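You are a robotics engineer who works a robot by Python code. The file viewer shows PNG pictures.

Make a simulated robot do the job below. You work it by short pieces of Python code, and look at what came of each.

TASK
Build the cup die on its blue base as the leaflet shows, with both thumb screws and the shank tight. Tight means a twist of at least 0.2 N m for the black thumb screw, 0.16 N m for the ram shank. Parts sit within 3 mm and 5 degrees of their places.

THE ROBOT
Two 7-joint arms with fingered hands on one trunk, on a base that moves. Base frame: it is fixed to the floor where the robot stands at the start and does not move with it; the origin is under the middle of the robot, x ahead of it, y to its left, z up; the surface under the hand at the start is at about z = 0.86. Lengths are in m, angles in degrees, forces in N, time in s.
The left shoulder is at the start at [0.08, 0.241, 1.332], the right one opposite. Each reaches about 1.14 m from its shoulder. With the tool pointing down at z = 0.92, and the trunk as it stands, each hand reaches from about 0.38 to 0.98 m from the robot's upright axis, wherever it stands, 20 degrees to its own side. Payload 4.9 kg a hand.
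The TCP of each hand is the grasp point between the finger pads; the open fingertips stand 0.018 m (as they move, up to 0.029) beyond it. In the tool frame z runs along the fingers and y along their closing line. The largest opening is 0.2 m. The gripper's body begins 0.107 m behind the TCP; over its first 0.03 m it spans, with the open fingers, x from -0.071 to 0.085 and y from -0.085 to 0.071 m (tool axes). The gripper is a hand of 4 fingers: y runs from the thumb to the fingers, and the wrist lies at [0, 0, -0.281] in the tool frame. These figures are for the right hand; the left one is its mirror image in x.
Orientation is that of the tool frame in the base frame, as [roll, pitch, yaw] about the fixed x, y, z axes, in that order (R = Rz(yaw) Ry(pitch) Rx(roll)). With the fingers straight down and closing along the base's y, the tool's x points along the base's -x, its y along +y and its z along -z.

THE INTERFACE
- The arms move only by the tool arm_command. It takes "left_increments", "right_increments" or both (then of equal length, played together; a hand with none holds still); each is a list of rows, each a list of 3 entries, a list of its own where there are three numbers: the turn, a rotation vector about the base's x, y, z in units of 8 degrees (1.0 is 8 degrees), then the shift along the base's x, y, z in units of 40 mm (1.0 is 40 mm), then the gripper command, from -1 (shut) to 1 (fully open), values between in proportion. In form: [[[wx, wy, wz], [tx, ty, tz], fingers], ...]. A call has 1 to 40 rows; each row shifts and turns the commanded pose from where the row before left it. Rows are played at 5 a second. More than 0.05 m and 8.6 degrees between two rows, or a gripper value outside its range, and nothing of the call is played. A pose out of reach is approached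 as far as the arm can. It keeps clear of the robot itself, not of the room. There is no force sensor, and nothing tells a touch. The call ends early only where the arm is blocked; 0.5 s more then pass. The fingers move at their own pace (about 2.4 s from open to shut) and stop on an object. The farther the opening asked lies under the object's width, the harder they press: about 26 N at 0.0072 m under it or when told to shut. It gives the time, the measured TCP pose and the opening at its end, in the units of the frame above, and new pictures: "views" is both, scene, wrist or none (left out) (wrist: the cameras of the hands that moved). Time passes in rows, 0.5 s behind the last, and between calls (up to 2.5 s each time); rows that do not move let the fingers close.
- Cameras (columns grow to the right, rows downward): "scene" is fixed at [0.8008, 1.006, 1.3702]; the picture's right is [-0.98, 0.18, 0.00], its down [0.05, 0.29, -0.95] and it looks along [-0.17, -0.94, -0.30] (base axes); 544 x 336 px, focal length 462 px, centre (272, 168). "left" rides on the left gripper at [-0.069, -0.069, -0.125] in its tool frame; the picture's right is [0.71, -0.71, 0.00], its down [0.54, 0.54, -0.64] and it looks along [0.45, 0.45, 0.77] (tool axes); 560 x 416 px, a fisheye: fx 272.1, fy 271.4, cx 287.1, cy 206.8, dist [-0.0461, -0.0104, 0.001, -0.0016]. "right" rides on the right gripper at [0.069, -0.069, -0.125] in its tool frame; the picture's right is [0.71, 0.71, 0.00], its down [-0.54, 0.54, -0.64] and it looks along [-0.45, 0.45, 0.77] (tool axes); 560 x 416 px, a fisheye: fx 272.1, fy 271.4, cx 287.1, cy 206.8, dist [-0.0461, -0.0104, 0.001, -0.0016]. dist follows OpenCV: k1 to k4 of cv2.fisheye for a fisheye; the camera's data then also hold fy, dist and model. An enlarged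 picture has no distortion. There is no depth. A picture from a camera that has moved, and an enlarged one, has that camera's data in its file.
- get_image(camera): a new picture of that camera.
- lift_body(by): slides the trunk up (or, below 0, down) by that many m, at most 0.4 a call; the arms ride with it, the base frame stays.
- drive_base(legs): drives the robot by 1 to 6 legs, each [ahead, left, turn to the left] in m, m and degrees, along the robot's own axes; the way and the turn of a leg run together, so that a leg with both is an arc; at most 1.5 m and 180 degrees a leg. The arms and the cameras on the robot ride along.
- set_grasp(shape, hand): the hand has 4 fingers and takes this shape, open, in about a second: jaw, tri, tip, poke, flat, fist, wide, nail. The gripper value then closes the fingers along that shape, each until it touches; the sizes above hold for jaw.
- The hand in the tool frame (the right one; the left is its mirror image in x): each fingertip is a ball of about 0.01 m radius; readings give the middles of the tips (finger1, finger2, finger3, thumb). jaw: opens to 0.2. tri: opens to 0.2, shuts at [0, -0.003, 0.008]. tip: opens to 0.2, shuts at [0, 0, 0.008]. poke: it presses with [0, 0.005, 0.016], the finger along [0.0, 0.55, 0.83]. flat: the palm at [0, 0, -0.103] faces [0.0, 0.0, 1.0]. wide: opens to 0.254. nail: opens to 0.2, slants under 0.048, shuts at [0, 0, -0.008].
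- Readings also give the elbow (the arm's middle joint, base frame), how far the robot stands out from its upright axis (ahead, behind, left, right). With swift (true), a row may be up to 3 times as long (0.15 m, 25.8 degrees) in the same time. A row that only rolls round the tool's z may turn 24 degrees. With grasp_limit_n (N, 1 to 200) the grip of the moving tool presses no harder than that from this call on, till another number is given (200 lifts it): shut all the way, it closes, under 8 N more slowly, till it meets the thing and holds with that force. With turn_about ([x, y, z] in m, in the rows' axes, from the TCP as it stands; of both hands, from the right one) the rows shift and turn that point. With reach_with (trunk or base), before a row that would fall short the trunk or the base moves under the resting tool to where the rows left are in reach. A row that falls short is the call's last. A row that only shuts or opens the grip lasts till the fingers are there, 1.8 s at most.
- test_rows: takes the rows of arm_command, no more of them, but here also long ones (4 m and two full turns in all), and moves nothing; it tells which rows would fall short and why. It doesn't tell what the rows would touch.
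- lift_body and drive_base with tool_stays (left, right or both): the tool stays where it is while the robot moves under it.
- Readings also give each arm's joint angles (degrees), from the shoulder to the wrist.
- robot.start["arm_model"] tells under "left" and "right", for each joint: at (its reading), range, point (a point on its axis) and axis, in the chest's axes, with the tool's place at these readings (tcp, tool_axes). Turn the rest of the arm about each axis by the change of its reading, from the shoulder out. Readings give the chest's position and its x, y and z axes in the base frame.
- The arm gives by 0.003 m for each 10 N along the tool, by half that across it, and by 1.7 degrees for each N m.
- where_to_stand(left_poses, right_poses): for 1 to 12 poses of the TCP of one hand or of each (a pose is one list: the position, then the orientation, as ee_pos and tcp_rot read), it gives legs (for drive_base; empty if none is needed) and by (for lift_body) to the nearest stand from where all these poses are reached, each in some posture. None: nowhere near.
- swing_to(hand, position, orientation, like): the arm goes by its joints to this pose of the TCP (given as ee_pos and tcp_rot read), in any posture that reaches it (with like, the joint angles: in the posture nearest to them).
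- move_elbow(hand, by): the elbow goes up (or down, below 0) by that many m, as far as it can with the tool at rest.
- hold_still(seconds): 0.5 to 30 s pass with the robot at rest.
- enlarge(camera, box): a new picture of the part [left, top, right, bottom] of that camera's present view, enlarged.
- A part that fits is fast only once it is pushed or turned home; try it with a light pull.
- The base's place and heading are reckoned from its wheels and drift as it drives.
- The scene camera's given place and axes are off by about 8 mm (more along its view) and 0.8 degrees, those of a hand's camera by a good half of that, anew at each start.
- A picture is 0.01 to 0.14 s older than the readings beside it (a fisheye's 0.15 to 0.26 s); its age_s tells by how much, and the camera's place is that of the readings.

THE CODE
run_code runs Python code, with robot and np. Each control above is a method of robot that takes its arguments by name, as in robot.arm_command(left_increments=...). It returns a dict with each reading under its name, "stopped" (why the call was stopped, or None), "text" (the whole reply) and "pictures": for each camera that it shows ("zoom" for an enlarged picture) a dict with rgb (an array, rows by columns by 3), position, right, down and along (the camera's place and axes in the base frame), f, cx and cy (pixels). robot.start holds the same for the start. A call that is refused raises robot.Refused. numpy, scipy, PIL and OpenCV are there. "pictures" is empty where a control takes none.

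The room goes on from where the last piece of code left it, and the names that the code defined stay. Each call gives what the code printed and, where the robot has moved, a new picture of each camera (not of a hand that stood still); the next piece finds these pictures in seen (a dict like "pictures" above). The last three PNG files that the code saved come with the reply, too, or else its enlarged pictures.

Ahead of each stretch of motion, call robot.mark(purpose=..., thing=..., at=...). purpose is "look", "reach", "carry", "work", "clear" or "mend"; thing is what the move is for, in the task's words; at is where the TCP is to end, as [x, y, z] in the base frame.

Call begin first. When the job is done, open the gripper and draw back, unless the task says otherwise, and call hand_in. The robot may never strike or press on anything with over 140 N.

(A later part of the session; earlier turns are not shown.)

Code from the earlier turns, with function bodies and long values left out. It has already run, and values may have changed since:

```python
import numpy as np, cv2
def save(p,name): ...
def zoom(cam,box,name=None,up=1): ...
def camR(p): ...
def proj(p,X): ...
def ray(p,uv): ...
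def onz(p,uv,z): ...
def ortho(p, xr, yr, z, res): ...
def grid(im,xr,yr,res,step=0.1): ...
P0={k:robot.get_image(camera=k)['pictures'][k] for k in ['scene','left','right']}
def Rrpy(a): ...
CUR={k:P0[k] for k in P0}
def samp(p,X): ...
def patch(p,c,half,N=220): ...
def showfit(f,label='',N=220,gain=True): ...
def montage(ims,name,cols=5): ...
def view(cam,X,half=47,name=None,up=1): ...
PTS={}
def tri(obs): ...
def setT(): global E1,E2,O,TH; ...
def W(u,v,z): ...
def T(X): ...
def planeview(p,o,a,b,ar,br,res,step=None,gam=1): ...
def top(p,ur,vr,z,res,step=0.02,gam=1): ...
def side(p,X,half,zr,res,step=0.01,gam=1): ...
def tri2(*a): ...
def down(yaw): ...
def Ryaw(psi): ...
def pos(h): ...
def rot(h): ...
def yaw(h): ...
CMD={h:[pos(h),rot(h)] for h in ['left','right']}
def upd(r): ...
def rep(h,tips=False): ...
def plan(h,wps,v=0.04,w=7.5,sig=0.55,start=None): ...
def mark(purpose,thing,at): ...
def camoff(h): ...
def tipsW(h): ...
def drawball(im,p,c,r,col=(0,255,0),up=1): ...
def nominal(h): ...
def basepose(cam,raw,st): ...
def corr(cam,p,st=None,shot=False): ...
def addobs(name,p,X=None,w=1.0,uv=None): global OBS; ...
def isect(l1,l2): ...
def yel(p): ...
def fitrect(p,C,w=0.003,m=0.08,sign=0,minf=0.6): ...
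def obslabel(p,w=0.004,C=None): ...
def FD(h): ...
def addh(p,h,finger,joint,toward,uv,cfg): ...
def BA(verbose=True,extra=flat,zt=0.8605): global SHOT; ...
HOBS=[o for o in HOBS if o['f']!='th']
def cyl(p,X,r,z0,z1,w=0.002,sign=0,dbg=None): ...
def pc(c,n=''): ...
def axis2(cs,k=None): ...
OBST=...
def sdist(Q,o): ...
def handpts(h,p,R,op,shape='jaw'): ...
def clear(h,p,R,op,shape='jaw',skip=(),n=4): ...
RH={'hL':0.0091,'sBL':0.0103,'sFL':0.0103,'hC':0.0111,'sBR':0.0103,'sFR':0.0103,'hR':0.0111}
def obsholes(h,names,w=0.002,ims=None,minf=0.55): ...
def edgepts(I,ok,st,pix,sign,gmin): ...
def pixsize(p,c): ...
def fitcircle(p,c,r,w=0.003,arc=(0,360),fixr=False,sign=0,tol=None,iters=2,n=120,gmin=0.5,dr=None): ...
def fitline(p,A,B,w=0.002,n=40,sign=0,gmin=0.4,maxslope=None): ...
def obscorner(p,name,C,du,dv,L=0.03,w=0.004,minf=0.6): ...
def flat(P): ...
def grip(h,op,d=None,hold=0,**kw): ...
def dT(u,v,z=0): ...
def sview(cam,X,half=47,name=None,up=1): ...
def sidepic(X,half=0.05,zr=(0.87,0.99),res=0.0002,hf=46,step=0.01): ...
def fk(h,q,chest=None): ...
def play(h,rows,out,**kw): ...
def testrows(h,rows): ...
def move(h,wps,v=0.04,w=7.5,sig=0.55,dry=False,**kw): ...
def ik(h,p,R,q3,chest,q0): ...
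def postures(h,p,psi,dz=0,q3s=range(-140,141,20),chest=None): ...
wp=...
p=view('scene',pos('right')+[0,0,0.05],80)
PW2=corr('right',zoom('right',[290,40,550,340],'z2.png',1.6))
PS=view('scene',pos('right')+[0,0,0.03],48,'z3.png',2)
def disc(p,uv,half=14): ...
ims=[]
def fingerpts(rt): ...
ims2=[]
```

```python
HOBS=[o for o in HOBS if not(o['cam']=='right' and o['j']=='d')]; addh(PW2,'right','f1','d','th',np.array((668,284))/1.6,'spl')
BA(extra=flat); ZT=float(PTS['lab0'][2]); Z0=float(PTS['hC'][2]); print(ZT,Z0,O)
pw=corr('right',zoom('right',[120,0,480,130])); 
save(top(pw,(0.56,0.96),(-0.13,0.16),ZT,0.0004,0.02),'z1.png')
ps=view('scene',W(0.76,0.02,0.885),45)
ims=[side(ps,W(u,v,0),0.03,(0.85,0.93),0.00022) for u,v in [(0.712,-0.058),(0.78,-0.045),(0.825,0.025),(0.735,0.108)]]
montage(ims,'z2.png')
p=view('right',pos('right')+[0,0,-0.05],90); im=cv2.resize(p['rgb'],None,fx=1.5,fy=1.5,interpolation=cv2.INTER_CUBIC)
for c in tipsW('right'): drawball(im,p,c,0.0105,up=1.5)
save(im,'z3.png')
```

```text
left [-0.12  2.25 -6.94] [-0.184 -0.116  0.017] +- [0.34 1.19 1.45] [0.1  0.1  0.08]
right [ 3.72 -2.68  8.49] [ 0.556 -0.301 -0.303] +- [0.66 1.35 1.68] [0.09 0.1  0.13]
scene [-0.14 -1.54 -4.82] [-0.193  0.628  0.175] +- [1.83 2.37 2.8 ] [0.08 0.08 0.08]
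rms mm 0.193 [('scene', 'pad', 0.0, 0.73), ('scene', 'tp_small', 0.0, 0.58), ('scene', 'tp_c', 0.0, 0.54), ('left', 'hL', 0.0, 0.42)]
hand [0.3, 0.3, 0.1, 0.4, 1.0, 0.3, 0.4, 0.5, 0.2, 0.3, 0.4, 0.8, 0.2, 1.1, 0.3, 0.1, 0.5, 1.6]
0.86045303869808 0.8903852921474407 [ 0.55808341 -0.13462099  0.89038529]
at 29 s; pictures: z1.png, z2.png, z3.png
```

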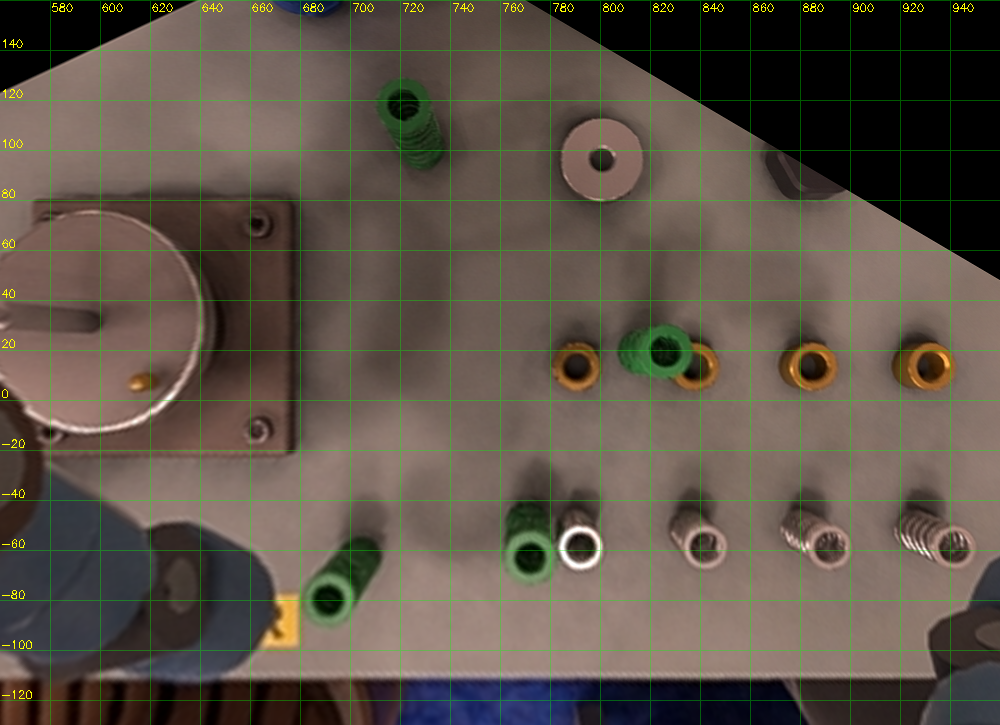

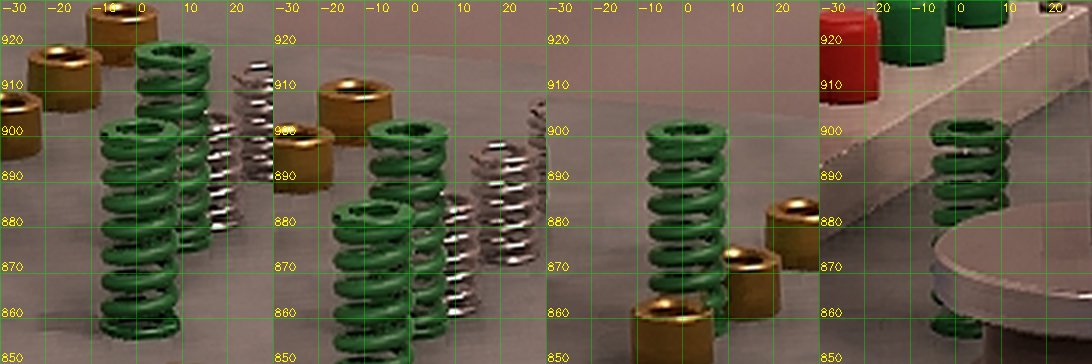

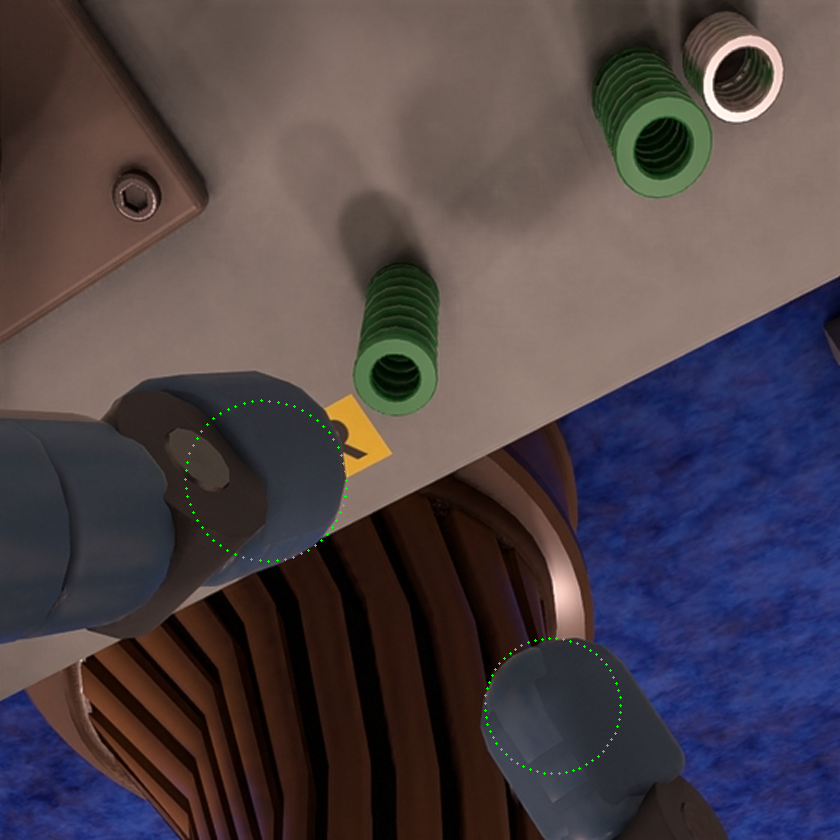

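```python
def grn(p):
    q=dict(p); im=p['rgb'].astype(np.float32); y=np.clip(2*(im[...,1]-0.5*im[...,0]-0.5*im[...,2])+40,0,255); q['rgb']=np.repeat((y*y/100)[...,None],3,-1); return q
ims=[]; SP={'g1':(0.704,-0.064),'g2':(0.773,-0.049),'g3':(0.816,0.018),'g4':(0.728,0.102)}
for k,(u,v) in SP.items():
    X=W(u,v,0.904); p=view('right',X,30); f=fitcircle(p,X,0.0085,0.003,dr=0.0006)
    fi=fitcircle(p,f['c'],0.005,0.002)
    print(k,(T(f['c'])*1e3).round(2),round(f['r']*2e3,2),round(f['frac'],2),'inner',(T(fi['c'])*1e3).round(2),round(fi['r']*2e3,2),round(fi['frac'],2)); ims.append(showfit(f,k,180)); addobs(k,p,f['c'])
    ps=view('scene',X,45); im=side(ps,f['c'],0.013,(0.892,0.918),0.000144,0.005); ims.append(im)
montage(ims,'z1.png',4)
```

```text
g1 [703.44 -63.02 904.  ] 17.2 1.0 inner [703.54 -62.9  904.  ] 10.33 0.97
g2 [770.65 -49.11 904.  ] 17.25 1.0 inner [770.62 -49.33 904.  ] 10.9 0.97
g3 [815.73  19.64 904.  ] 17.97 0.59 inner [815.55  19.67 904.  ] 10.07 0.73
g4 [728.59 101.31 904.  ] 17.93 0.93 inner [728.59 101.17 904.  ] 9.78 1.0
at 29 s; pictures: z1.png
```

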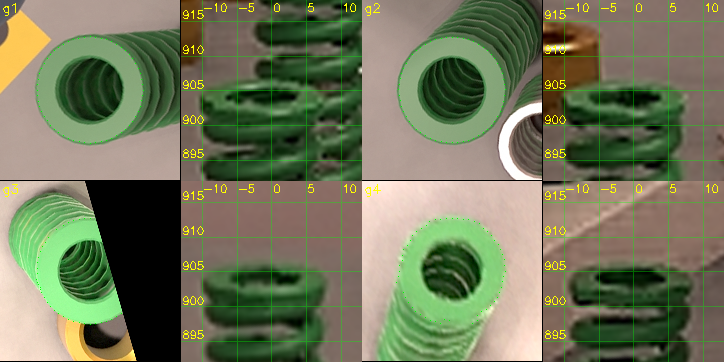

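```python
OBST.update({'g1':('c',.7035,-.063,.009,.904),'g2':('c',.7706,-.049,.009,.904),'g3':('c',.8156,.0196,.009,.904),'g4':('c',.7286,.1012,.009,.904),
 'stand':('b',.575,.678,-.022,.081,.874),'disc':('c',.627,.030,.037,.906),'pin':('c',.627,.030,.005,.96),'bluecup2':('c',.69,.165,.023,.905),'knob':('c',.885,.095,.02,.885),'washer':('c',.80,.095,.016,.872),'buttons':('b',.78,.98,.16,.21,.90)})
for i in range(4): OBST['st%d'%i]=('c',.7905+.045*i,-.051,.0075,.890); OBST['br%d'%i]=('c',.790+.045*i,.014,.009,.875)
SHAPE={'left':'jaw','right':'tip'}
def pathclear(h,wps,skip=(),n=3,**k):
    _,out=plan(h,wps,**k); L=sorted(sum([clear(h,o[0],o[1],o[2],SHAPE[h],skip) for o in out],[])); seen_=[]; res=[]
    for x in L:
        if x[1] not in seen_: seen_.append(x[1]); res.append(x)
    print('clear',res[:n]); return res[0][0]
def off(h): return CMD[h][0]-pos(h)
X=W(0.7035,-0.063,0.905)+off('right')*[1,1,0.5]
wp=[dict(p=X+[0,0,0.045]),dict(p=X,v=0.02)]
pathclear('right',wp); move('right',wp); rep('right',True)
def intool(h,X): return (rot(h).T@(X-pos(h))*1e3).round(2)
def springtop(h,X,z=None,ims=None):
    p=view(h,X,35); f=fitcircle(p,X,0.0086,0.004,dr=0.0004); fi=fitcircle(p,f['c'],0.0052,0.002)
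    print('top',(T(f['c'])*1e3).round(2),round(f['r']*2e3,2),round(f['frac'],2),'inner',(T(fi['c'])*1e3).round(2),round(fi['r']*2e3,2),round(fi['frac'],2),'tool',intool(h,f['c']))
    if ims is not None: ims.append(showfit(f,'',300))
    return f
ims=[]; f=springtop('right',W(0.7035,-0.063,0.904),ims=ims)
p=view('right',pos('right')+[0,0,-0.015],50); im=p['rgb'].copy()
for c in tipsW('right'): drawball(im,p,c,0.0105)
montage([im,sidepic(f['c'],0.05,(0.85,0.95),0.00018),ims[0]],'z1.png')
```

```text
clear [(6.3, 'g1', 'f2'), (18.4, 'stand', 'th'), (18.7, 'st1', 'f1')]
t 30.1 right [ 0.0263 -0.6018  0.9034] T [705.1 -62.6 903.4] rpy [-179.9, 0.1, -119.0] psi 61.0 open 0.036 cmd-meas [3.  1.  0.5] [-0.04  0.14  0.  ]
   q [33.4, 80.0, 110.3, 136.7, 111.6, 84.1, -144.2] elbow [0.4235, -0.5148, 1.2445] chest z 1.3364
   tips [[142.7, -0.1, -8.4], [0.6, 28.3, 8.6], [-143.6, 0.2, -12.1], [0.1, -28.6, 8.6]]
top [699.51 -65.66 904.  ] 17.5 0.14 inner [696.97 -64.07 904.  ] 7.74 0.14 tool [-6.17  1.58 -0.59]
at 30 s; pictures: scene, right, z1.png
```

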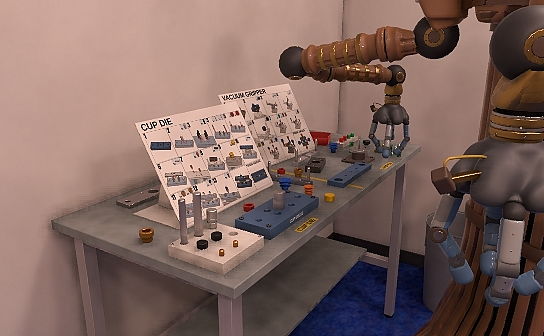

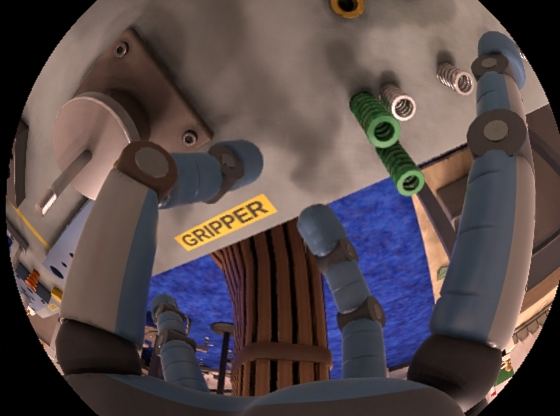

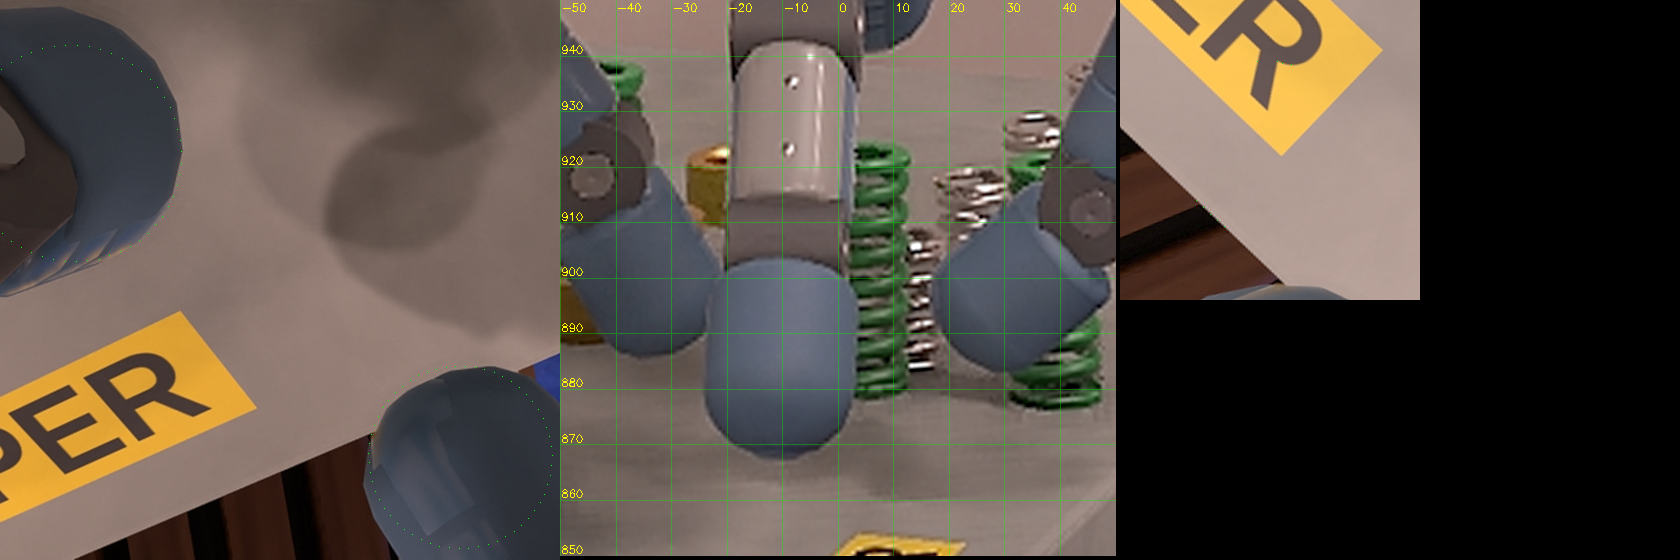

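```python
pw=corr('right',zoom('right',[300,30,480,210]))
ps=view('scene',W(0.76,-0.02,0.885),45)
montage([top(pw,(0.68,0.90),(-0.13,0.04),0.904,0.00035,0.02),cv2.resize(ps['rgb'],None,fx=1.45,fy=1.45,interpolation=cv2.INTER_CUBIC)],'z1.png')
a=cv2.GaussianBlur(P0['scene']['rgb'],(0,0),1).astype(int); b=cv2.GaussianBlur(CUR['scene']['rgb'],(0,0),1).astype(int)
d=np.clip(np.abs(a-b).max(-1)*4,0,255).astype(np.uint8); save(cv2.resize(np.repeat(d[110:290,100:430,None],3,-1),None,fx=3,fy=3),'z2.png')
```

```text
at 30 s; pictures: z1.png, z2.png
```

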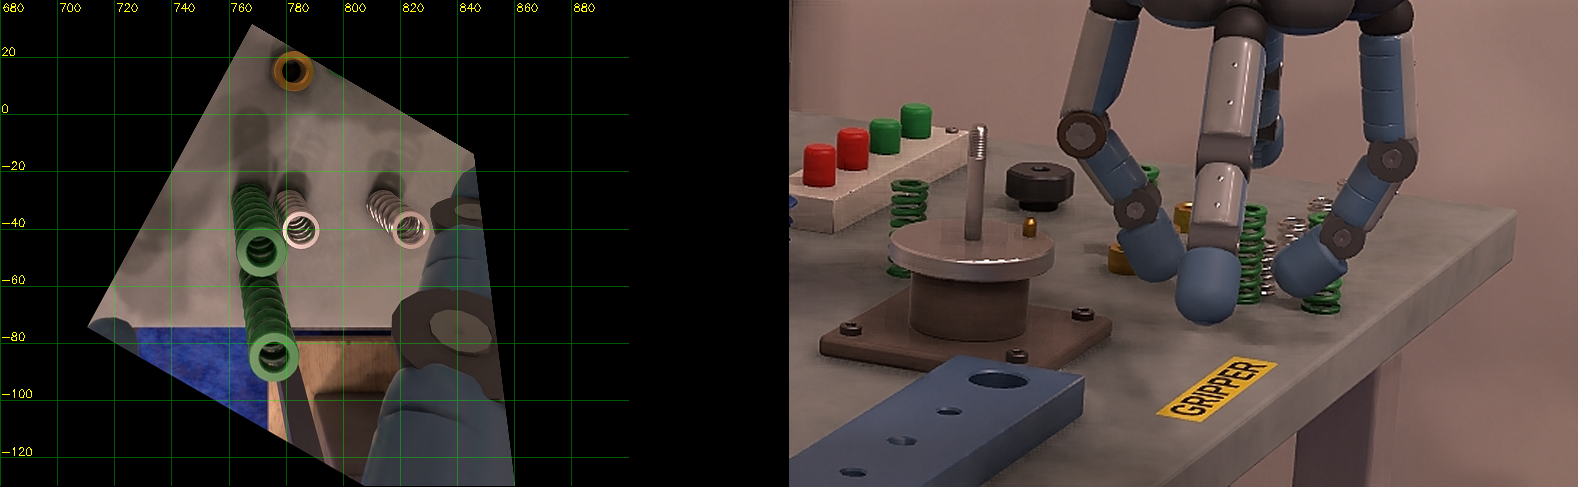

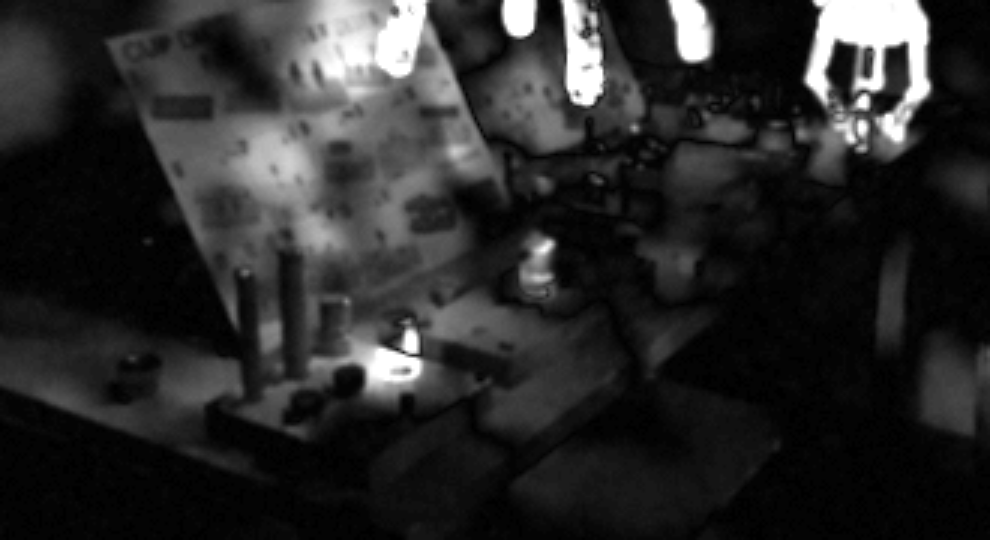

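```python
ims=[]; f=springtop('right',W(0.7755,-0.085,0.904),ims=ims); f2=springtop('right',W(0.7706,-0.0485,0.904),ims=ims)
t=T(f['c']); OBST['g1']=('c',t[0],t[1],.009,.904)
for psi in (-10,-20,-30,-45): print(psi,clear('right',W(t[0],t[1],0.905),psi,0.034,'tip',['g1']))
X=np.r_[f['c'][:2],0.9055]+off('right')*[1,1,0]
wp=[dict(d=[0,0,0.055]),dict(p=X+[0,0,0.065],psi=-25,g=0.034),dict(p=X+[0,0,0.03],v=0.025)]
pathclear('right',wp); mark('mend','green spring',X); move('right',wp); rep('right',True)
f=springtop('right',np.r_[f['c'][:2],0.904],ims=ims); montage(ims,'z1.png')
```

```text
top [775.8  -84.96 904.  ] 17.17 0.98 inner [775.73 -84.59 904.  ] 10.25 1.0 tool [62.78 39.52 -0.78]
top [771.33 -48.02 904.  ] 17.29 1.0 inner [771.27 -47.7  904.  ] 10.27 0.99 tool [67.78  2.65 -0.72]
-10 [(3.6, 'st0', 'th'), (13.0, 'st1', 'th'), (14.9, 'g2', 'th'), (24.2, 'disc', 'f3')]
-20 [(8.1, 'st0', 'th'), (13.3, 'st1', 'th'), (19.6, 'g2', 'th'), (25.8, 'table', 'f2')]
-30 [(12.8, 'st0', 'th'), (16.1, 'st1', 'th'), (23.7, 'g2', 'th'), (25.8, 'table', 'f2')]
-45 [(19.5, 'st0', 'th'), (22.0, 'g2', 'f2'), (23.9, 'st1', 'th'), (25.8, 'table', 'f2')]
clear [(11.9, 'pin', 'f3'), (17.9, 'g1', 'th'), (26.9, 'g2', 'th')]
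t 34.1 right [-0.0368 -0.6376  0.9351] T [774.5 -83.5 935.1] rpy [180.0, 0.1, 154.9] psi -25.1 open 0.0349 cmd-meas [1.1 1.  0.4] [0.04 0.09 0.1 ]
   q [46.0, 87.6, 107.0, 131.2, 103.0, 79.1, -63.8] elbow [0.3598, -0.5888, 1.3074] chest z 1.3364
   tips [[142.7, -0.1, -8.4], [0.6, 28.3, 8.6], [-143.6, 0.2, -12.1], [0.3, -26.8, 7.8]]
top [774.91 -83.99 904.  ] 17.76 0.92 inner [774.87 -83.97 904.  ] 10.23 0.97 tool [ 0.59 -0.22 31.1 ]
at 34 s; pictures: scene, right, z1.png
```

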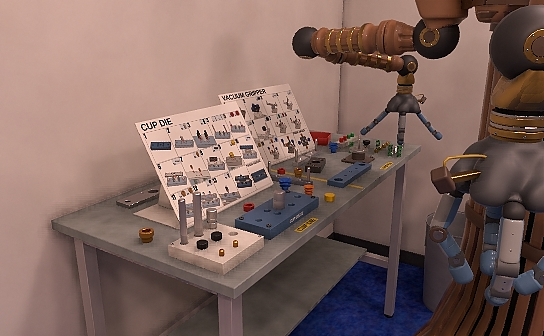

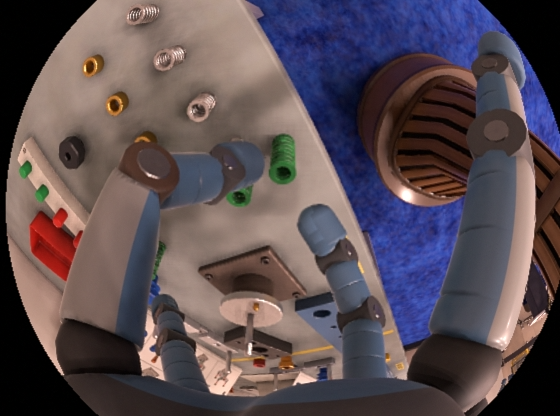

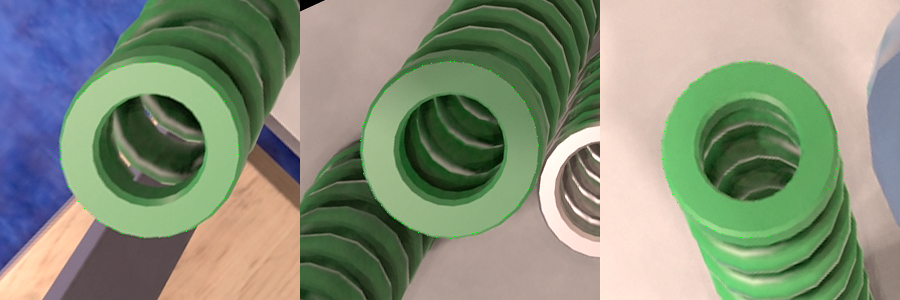

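```python
mark('reach','green spring',np.r_[f['c'][:2],0.905])
d=f['c']-pos('right'); move('right',[dict(d=[d[0],d[1],-0.030],v=0.018)]); rep('right')
ims=[]; f=springtop('right',f['c'],ims=ims)
e=intool('right',f['c'])
if f['frac']>0.6 and np.hypot(e[0],e[1])<1.5:
    grip('right',0.007); rep('right',True)
    f=springtop('right',f['c'],ims=ims)
p=view('right',pos('right')+[0,0,-0.015],50); im=p['rgb'].copy()
for c in tipsW('right'): drawball(im,p,c,0.0105)
montage([im,sidepic(f['c'],0.05,(0.85,0.95),0.00018)],'z1.png')
```

```text
t 35.0 right [-0.0382 -0.6365  0.9052] T [774.7 -85.3 905.2] rpy [179.8, 0.0, 155.1] psi -24.9 open 0.0349 cmd-meas [ 2.  -0.   0.3] [-0.18  0.08 -0.1 ]
   q [46.3, 85.5, 110.2, 129.8, 106.5, 77.9, -63.7] elbow [0.3587, -0.5885, 1.2889] chest z 1.3364
top [776.23 -86.52 904.  ] 17.51 0.93 inner [776.19 -86.5  904.  ] 10.1 0.98 tool [ 1.63 -1.07  1.2 ]
at 35 s; pictures: scene, right, z1.png
```

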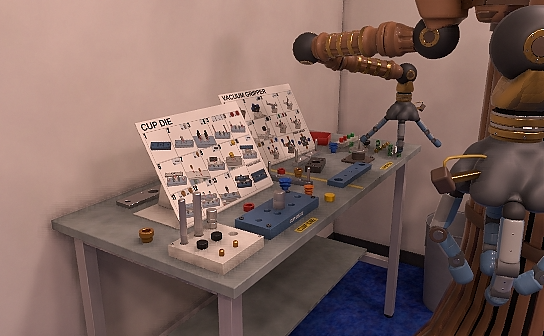

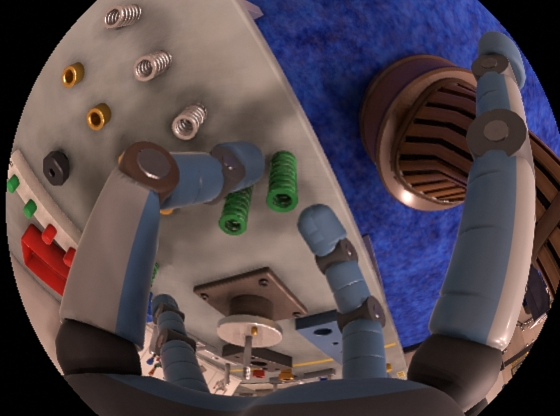

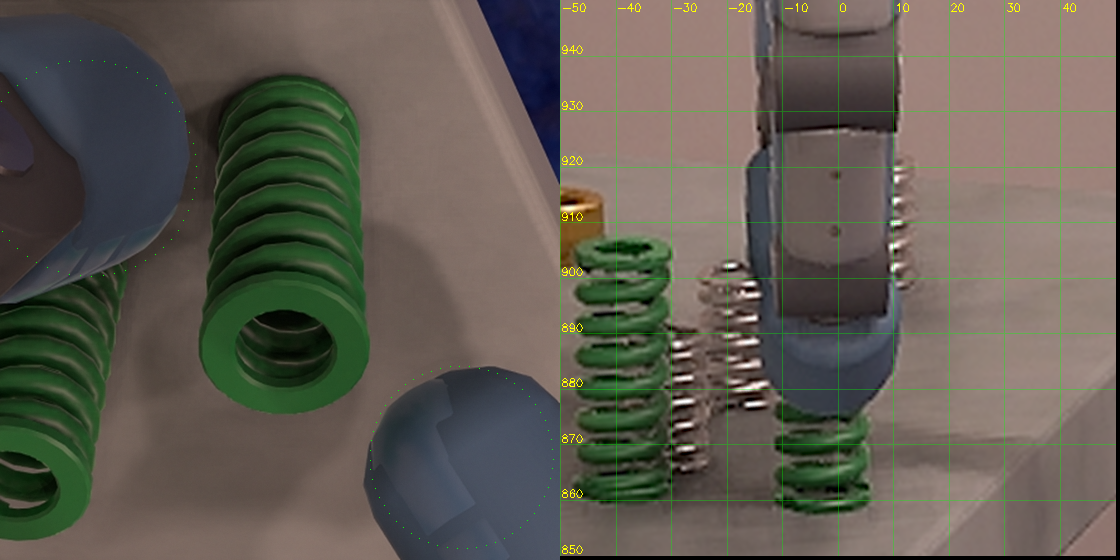

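```python
def springtop(h,X,ims=None,w=0.004):
    p=view(h,X,35); f=fitcircle(p,X,0.0087,w,dr=0.0005)
    if f is None: print('no spring'); return None
    fi=fitcircle(p,f['c'],0.0051,0.0015,dr=0.0004); s=0.005125/fi['r']; c=p['position']+(fi['c']-p['position'])*s
    print('top',(T(fi['c'])*1e3).round(2),'dia',round(f['r']*2e3,2),round(fi['r']*2e3,2),round(f['frac'],2),round(fi['frac'],2),'tool',intool(h,fi['c']),'scaled',intool(h,c))
    if ims is not None: ims.append(showfit(fi,'',300))
    fi['cs']=c; return fi
grip('right',0.007); rep('right',True)
ims=[]; f=springtop('right',f['c'],ims=ims)
p=view('right',pos('right')+[0,0,-0.015],50); im=p['rgb'].copy()
montage([im,sidepic(f['c'],0.05,(0.85,0.95),0.00018)],'z1.png')
```

```text
t 36.3 right [-0.0382 -0.6363  0.9052] T [774.6 -85.5 905.2] rpy [179.8, 0.0, 155.0] psi -25.0 open 0.0165 cmd-meas [ 2.  -0.2  0.3] [-0.18  0.08  0.  ]
   q [46.3, 85.5, 110.2, 129.8, 106.5, 77.9, -63.7] elbow [0.3587, -0.5885, 1.2889] chest z 1.3364
   tips [[129.4, -0.5, 0.8], [1.8, 14.8, 7.0], [-130.7, -0.4, -1.7], [0.0, -14.5, 6.0]]
top [773.3  -84.95 904.  ] dia 18.2 10.5 0.9 1.0 tool [-0.88  1.03  1.2 ] scaled [ 0.79 -0.52 -1.6 ]
at 36 s; pictures: scene, right, z1.png
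```

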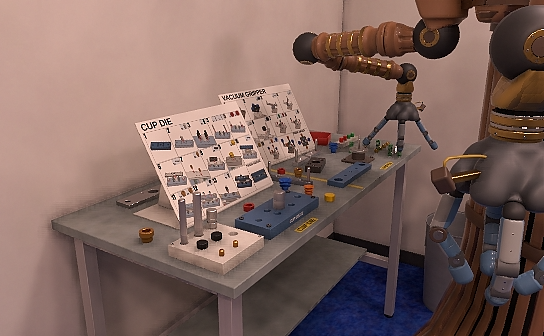

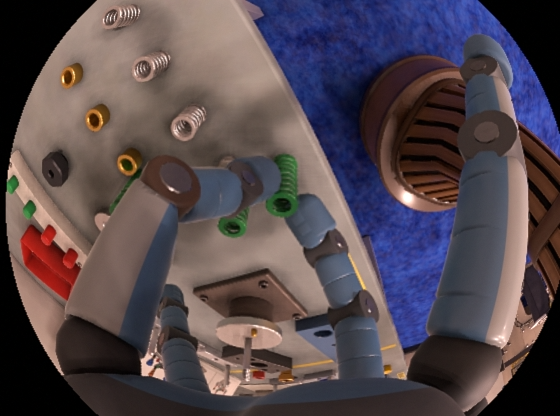

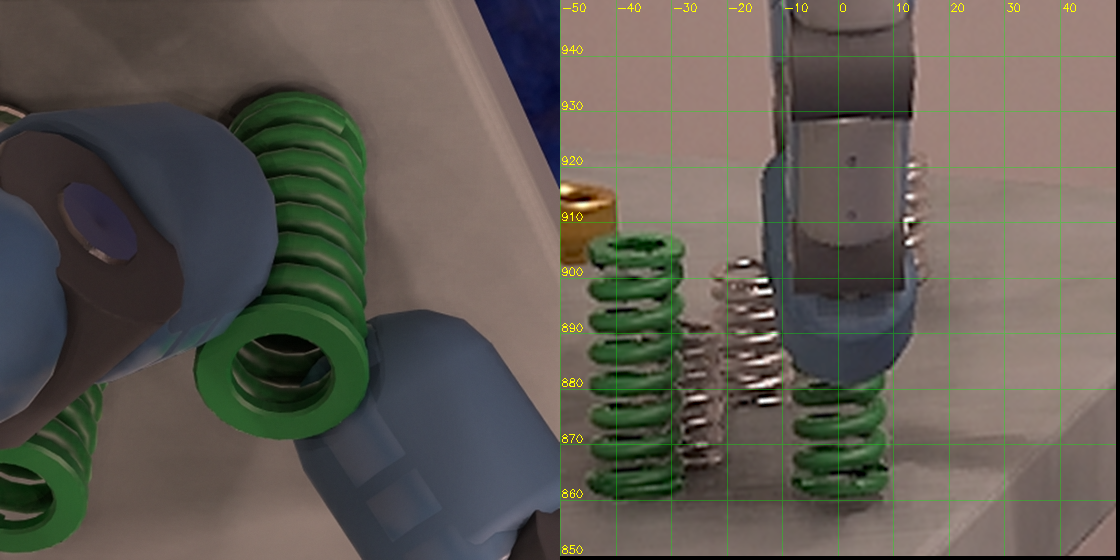

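```python
del OBST['g1']
def fingerpts(rt):
    if rt>0.14: return np.concatenate([np.linspace(a,b,8) for a,b in [([.141,.009],[.13,-.001]),([.13,-.001],[.118,.025]),([.118,.025],[.096,.059]),([.096,.059],[.054,.107])]])
    a=[.01,.022,.0405,.11]; K=np.array([[rt,-.008],[np.interp(rt,a,[.034,.045,.0587,.107]),np.interp(rt,a,[.002,.005,.0103,.015])],[np.interp(rt,a,[.062,.068,.0747,.093]),np.interp(rt,a,[.042,.045,.0485,.055])],[.054,.107]])
    return np.concatenate([np.linspace(K[i],K[i+1],8) for i in range(3)])
for psi in (-25,-15,-5,5): print(psi,clear('right',np.r_[PTS['sFR'][:2],Z0+0.036],psi,0.028,'tip'))
X=np.r_[PTS['sFR'][:2],0.963]
wp=[dict(d=[0,0,0.085],v=0.03),dict(p=W(0.66,-0.075,1.025)),dict(p=np.r_[X[:2],1.01],psi=-8),dict(p=X,v=0.025)]
pathclear('right',wp,v=0.047); mark('carry','green spring',np.r_[X[:2],Z0+0.036]); move('right',wp,v=0.047); rep('right',True)
ims=[]; obsholes('right',['sFR','sBR','hR','sFL'],0.005,ims); print(obslabel(view('right',PTS['lab0']*.5+PTS['lab2']*.5,40),0.006))
f=springtop('right',pos('right')+[0,0,0.002],ims=ims)
montage(ims,'z2.png')
p=view('right',pos('right')+[0,0,-0.04],55); montage([p['rgb'],sidepic(PTS['sFR'],0.05,(0.875,0.975),0.00018)],'z1.png')
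```

```text
-25 [(-0.9, 'punch', 'f2'), (17.2, 'base', 'f2'), (35.4, 'col1', 'f3'), (47.1, 'table', 'f2')]
-15 [(3.8, 'punch', 'f2'), (17.2, 'base', 'f2'), (35.4, 'col1', 'f3'), (47.1, 'table', 'f2')]
-5 [(8.5, 'punch', 'f2'), (17.2, 'base', 'f2'), (40.2, 'col1', 'f3'), (47.1, 'table', 'f2')]
5 [(13.0, 'punch', 'f2'), (17.2, 'base', 'f2'), (47.1, 'table', 'f2'), (53.0, 'col1', 'f3')]
clear [(13.8, 'punch', 'f2'), (15.0, 'g2', 'th'), (17.4, 'st0', 'th')]
Traceback (most recent call last):
  File "code47", line 10, in <module>
    pathclear('right',wp,v=0.047); mark('carry','green spring',np.r_[X[:2],Z0+0.036]); move('right',wp,v=0.047); rep('right',True)
                                                                                       ~~~~^^^^^^^^^^^^^^^^^^^^
  File "code34", line 23, in move
    if not t.startswith('every row'): raise RuntimeError(t)
                                      ^^^^^^^^^^^^^^^^^^^^^
RuntimeError: right hand would fall short: row 7, 8, 9, 10, 11, 12, 13, 14, 15, 16, 17, 18, 19, 20 (row 7: joint 4 at its end (1 is at the shoulder); short by 0.049 m and 1.0 degrees; another posture of the arm reaches the last pose; with reach_with the robot looks for a place from which the rows are in reach)
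at 36 s; pictures: scene
```

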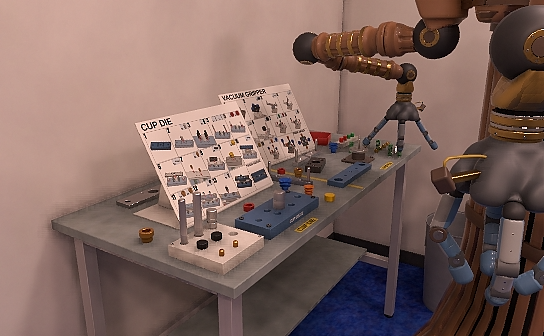

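```python
OBST.update({'barpin1':('c',.265,.03,.005,.935),'barpin2':('c',.265,.19,.005,.935),'barpin3':('c',.465,.21,.005,.935),'barpin4':('c',.63,.21,.005,.935)})
def arc(z=1.03): return [dict(p=W(0.63,0.025,z)),dict(p=W(0.42,0.085,z)),dict(p=W(0.2,0.055,z))]
wp=[dict(d=[0,0,0.085],v=0.03)]+arc()+[dict(p=np.r_[X[:2],1.005],psi=-8),dict(p=X,v=0.025)]
wp[1]['psi']=-21; wp[2]['psi']=-16; wp[3]['psi']=-11
pathclear('right',wp,v=0.047); move('right',wp,v=0.047); rep('right',True)
ims=[]; obsholes('right',['sFR','sBR','hR','sFL'],0.005,ims); print(obslabel(view('right',PTS['lab0']*.5+PTS['lab2']*.5,40),0.006))
f=springtop('right',pos('right')+[0,0,0.002],ims=ims)
montage(ims,'z2.png')
p=view('right',pos('right')+[0,0,-0.04],55); montage([p['rgb'],sidepic(PTS['sFR'],0.05,(0.875,0.975),0.00018)],'z1.png')
```

```text
clear [(13.8, 'punch', 'f2'), (15.0, 'g2', 'th'), (17.5, 'st0', 'th')]
t 42.0 right [ 0.5185 -0.1507  0.9646] T [ 39.  -17.6 964.6] rpy [-179.8, 0.1, 172.3] psi -7.7 open 0.0162 cmd-meas [ 2.9  1.4 -1.6] [ 0.21  0.07 -0.3 ]
   q [-68.3, 98.8, 108.6, 128.0, 94.7, 69.9, 38.5] elbow [0.2814, 0.1571, 1.3924] chest z 1.3364
   tips [[129.0, 0.1, -0.3], [-0.2, 15.0, 7.0], [-115.8, -0.5, 6.4], [0.0, -14.5, 6.0]]
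sFR [-0.11 -0.19] 0.61 0.08
sBR [0.42 0.64] 0.65 0.087
hR [0.67 0.29] 0.88 0.02
sFL [ 2.79 -2.52] 0.12 0.078
([1.0, None, 1.0, 1.0], [[0.2, -0.0], None, None, [0.3, -0.0]])
top [ 39.6  -17.41 966.6 ] dia 17.62 10.14 0.79 0.97 tool [ 0.25 -0.62 -2.  ] scaled [-0.52  0.09 -0.72]
at 42 s; pictures: scene, right, z2.png, z1.png
```

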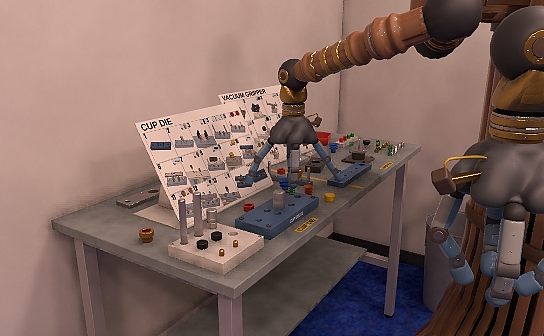

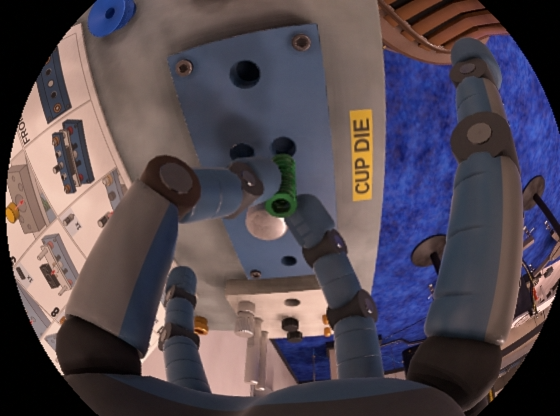

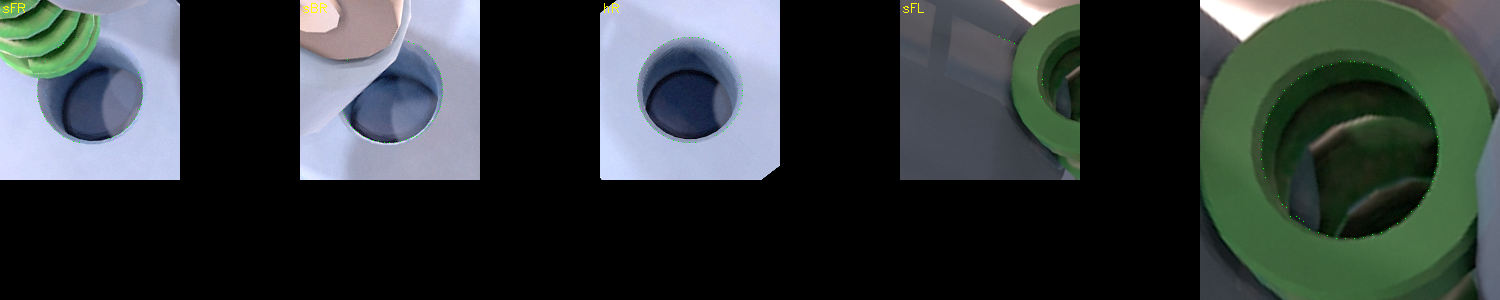

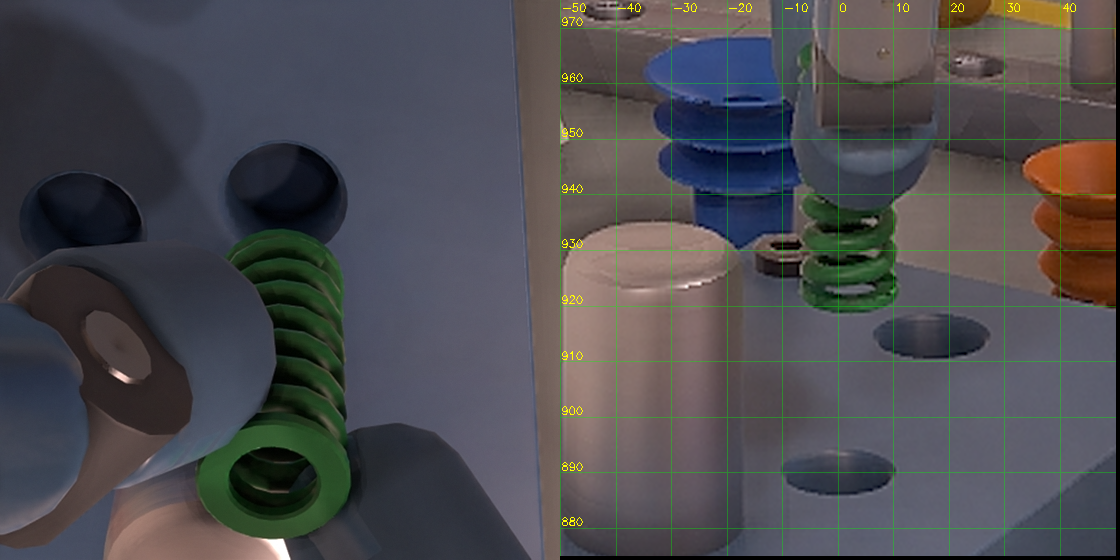

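```python
def azim(p,X): d=p['position']-X; return np.degrees(np.arctan2(d[1],d[0]))
def latdir(p,X): a=np.cross((np.array(X)-p['position'])*[1,1,0],[0,0,1]); return a/np.linalg.norm(a)
def greenext(p,X,z0,z1,half=0.014):
    a=latdir(p,X); res=0.00005; im=planeview(p,np.r_[X[:2],0],a,np.array([0,0,1.]),(-half,half),(z0,z1),res).astype(float)
    y=(im[...,1]-0.5*im[...,0]-0.5*im[...,2])/(im.mean(-1)+20); pr=np.percentile(cv2.GaussianBlur(y,(0,0),3),85,axis=0); lo=np.percentile(pr,5); hi=np.percentile(pr,70)
    k=np.where(pr>(lo+hi)/2)[0]; return (k[0]+k[-1])/2*res-half,(k[-1]-k[0])*res
def springbot(h,Xb,ims=None):
    p=view(h,Xb,35); a0=azim(p,Xb); f=fitcircle(grn(p),Xb,0.0089,0.003,arc=(a0-75,a0+75),fixr=True,sign=-1); f['p']=p
    if ims is not None: ims.append(showfit(f,'bot',300))
    print('bottom',(T(f['c'])*1e3).round(2),round(f['r']*2e3,2),round(f['frac'],2),'tool',intool(h,f['c'])); return f
ims=[]; Xb=np.r_[pos('right')[:2],0.9228]; fb=springbot('right',Xb,ims)
H=PTS['sFR']; ps=view('scene',Xb,45); a=latdir(ps,H); l,wd=greenext(ps,H,0.921,0.934); fh=fitcircle(ps,H,RH['sFR'],0.002,fixr=True)
print('scene lat spring',l*1e3,'width',wd*1e3,'hole',(fh['c']-H)@a*1e3,' hand-cam says',(fb['c']-H)@a*1e3, 'T hole',T(H)*1e3)
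montage(ims,'z1.png')
```

```text
bottom [ 39.42 -17.22 922.8 ] 17.77 0.93 tool [ 0.07 -0.43 41.8 ]
scene lat spring 2.199999999999999 width 16.8 hole -0.09571594168010901  hand-cam says 2.432363368573833 T hole [ 35.92757115 -16.42709937 890.35776763]
at 42 s; pictures: z1.png
```

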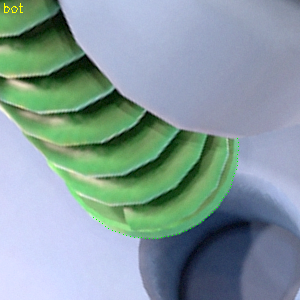

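```python
move('right',[dict(d=dT(-0.0032,0.001,-0.018),v=0.014),dict(d=[0,0,-0.011],v=0.012)]); rep('right')
ims=[]; Xb=np.r_[H[:2],0.8938]; fb=springbot('right',Xb,ims); l,wd=greenext(view('scene',Xb,45),H,0.893,0.906); print('scene lat',l*1e3)
obsholes('right',['sFR','hR'],0.003,ims,2)
if abs(l)<0.0009:
    move('right',[dict(d=[0,0,-0.0135],v=0.006)]); rep('right',True); f=springtop('right',pos('right')+[0,0,0.002])
montage(ims+[sidepic(PTS['sFR'],0.03,(0.875,0.945),0.00023)],'z1.png')
```

```text
t 43.1 right [ 0.5235 -0.1471  0.935 ] T [ 32.9 -16.4 935. ] rpy [-179.8, 0.0, 172.3] psi -7.7 open 0.0162 cmd-meas [ 0.8 -0.6 -1. ] [ 0.2  -0.03 -0.3 ]
   q [-67.4, 96.6, 111.6, 126.1, 97.8, 68.6, 38.7] elbow [0.2901, 0.1559, 1.372] chest z 1.3364
bottom [ 33.79 -16.25 893.8 ] 17.77 0.93 tool [ 0.38 -0.68 41.2 ]
scene lat -1.6749999999999994
sFR [ 0.05 -1.33] 0.6 0.082
hR [-0.27 -1.1 ] 0.9 0.015
at 43 s; pictures: scene, right, z1.png
```

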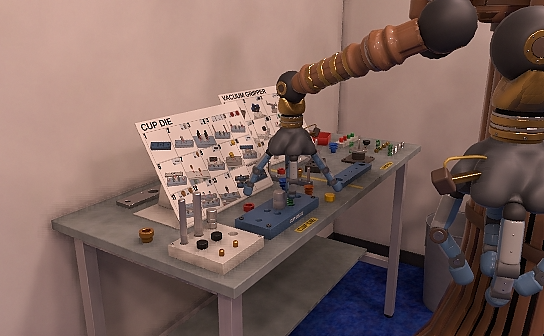

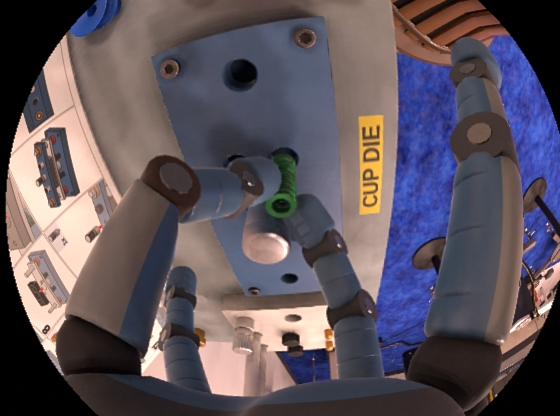

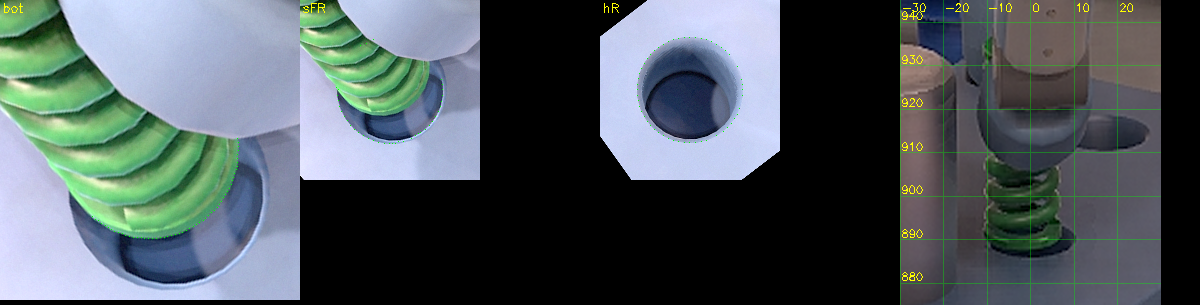

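```python
move('right',[dict(d=dT(0.0021,-0.0013,0),n=1)],sig=0.2); rep('right')
ims=[]; Xb=np.r_[H[:2],0.8928]; fb=springbot('right',Xb,ims); l,wd=greenext(view('scene',Xb,45),H,0.893,0.906); print('scene lat',l*1e3)
fh=fitcircle(view('right',H,30),H,RH['sFR'],0.003,fixr=True); e=fb['c']-fh['c']; print('offset',e@E1*1e3,e@E2*1e3)
if abs(l)<0.0009 and np.hypot(*e[:2])<0.0012:
    move('right',[dict(d=[0,0,-0.012],v=0.005)]); rep('right',True); f=springtop('right',pos('right')+[0,0,0.002])
montage(ims+[sidepic(PTS['sFR'],0.03,(0.875,0.945),0.00023)],'z1.png')
```

```text
t 43.7 right [ 0.5206 -0.1491  0.9342] T [ 36.3 -17.1 934.2] rpy [-179.8, 0.1, 172.2] psi -7.8 open 0.0162 cmd-meas [ 1.3  0.8 -0.2] [ 0.21  0.07 -0.2 ]
   q [-67.5, 96.6, 111.7, 126.6, 98.0, 68.6, 38.4] elbow [0.2882, 0.159, 1.3716] chest z 1.3364
bottom [ 37.23 -16.68 892.8 ] 17.74 0.93 tool [ 0.22 -0.84 41.4 ]
scene lat 0.47499999999999976
offset -0.2280581971983775 1.3221568491827207
at 44 s; pictures: scene, z1.png
```

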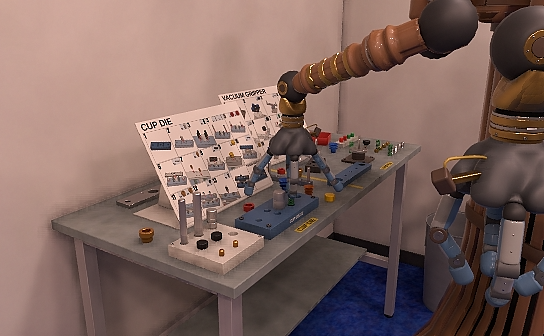

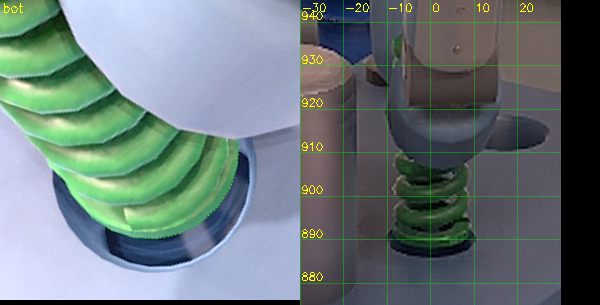

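```python
move('right',[dict(d=[0,0,-0.0125],v=0.005)]); rep('right',True); f=springtop('right',pos('right')+[0,0,0.002])
p=view('right',pos('right')+[0,0,-0.02],45); montage([p['rgb'],sidepic(PTS['sFR'],0.04,(0.875,0.945),0.000125)],'z1.png')
```

```text
t 44.8 right [ 0.5197 -0.1491  0.9218] T [ 37.  -17.8 921.8] rpy [-179.8, 0.1, 172.3] psi -7.7 open 0.0162 cmd-meas [ 2.2  0.8 -0.3] [ 0.21  0.07 -0.3 ]
   q [-67.3, 95.4, 112.5, 126.1, 99.4, 68.6, 38.1] elbow [0.2882, 0.1559, 1.359] chest z 1.3335
   tips [[129.0, 0.1, -0.3], [-0.2, 15.0, 7.0], [-115.8, -0.5, 6.4], [0.0, -14.5, 6.0]]
top [ 37.65 -17.54 923.8 ] dia 17.64 10.16 0.84 0.97 tool [ 0.19 -0.71 -2.  ] scaled [-0.43 -0.14 -0.97]
at 45 s; pictures: scene, right, z1.png
```

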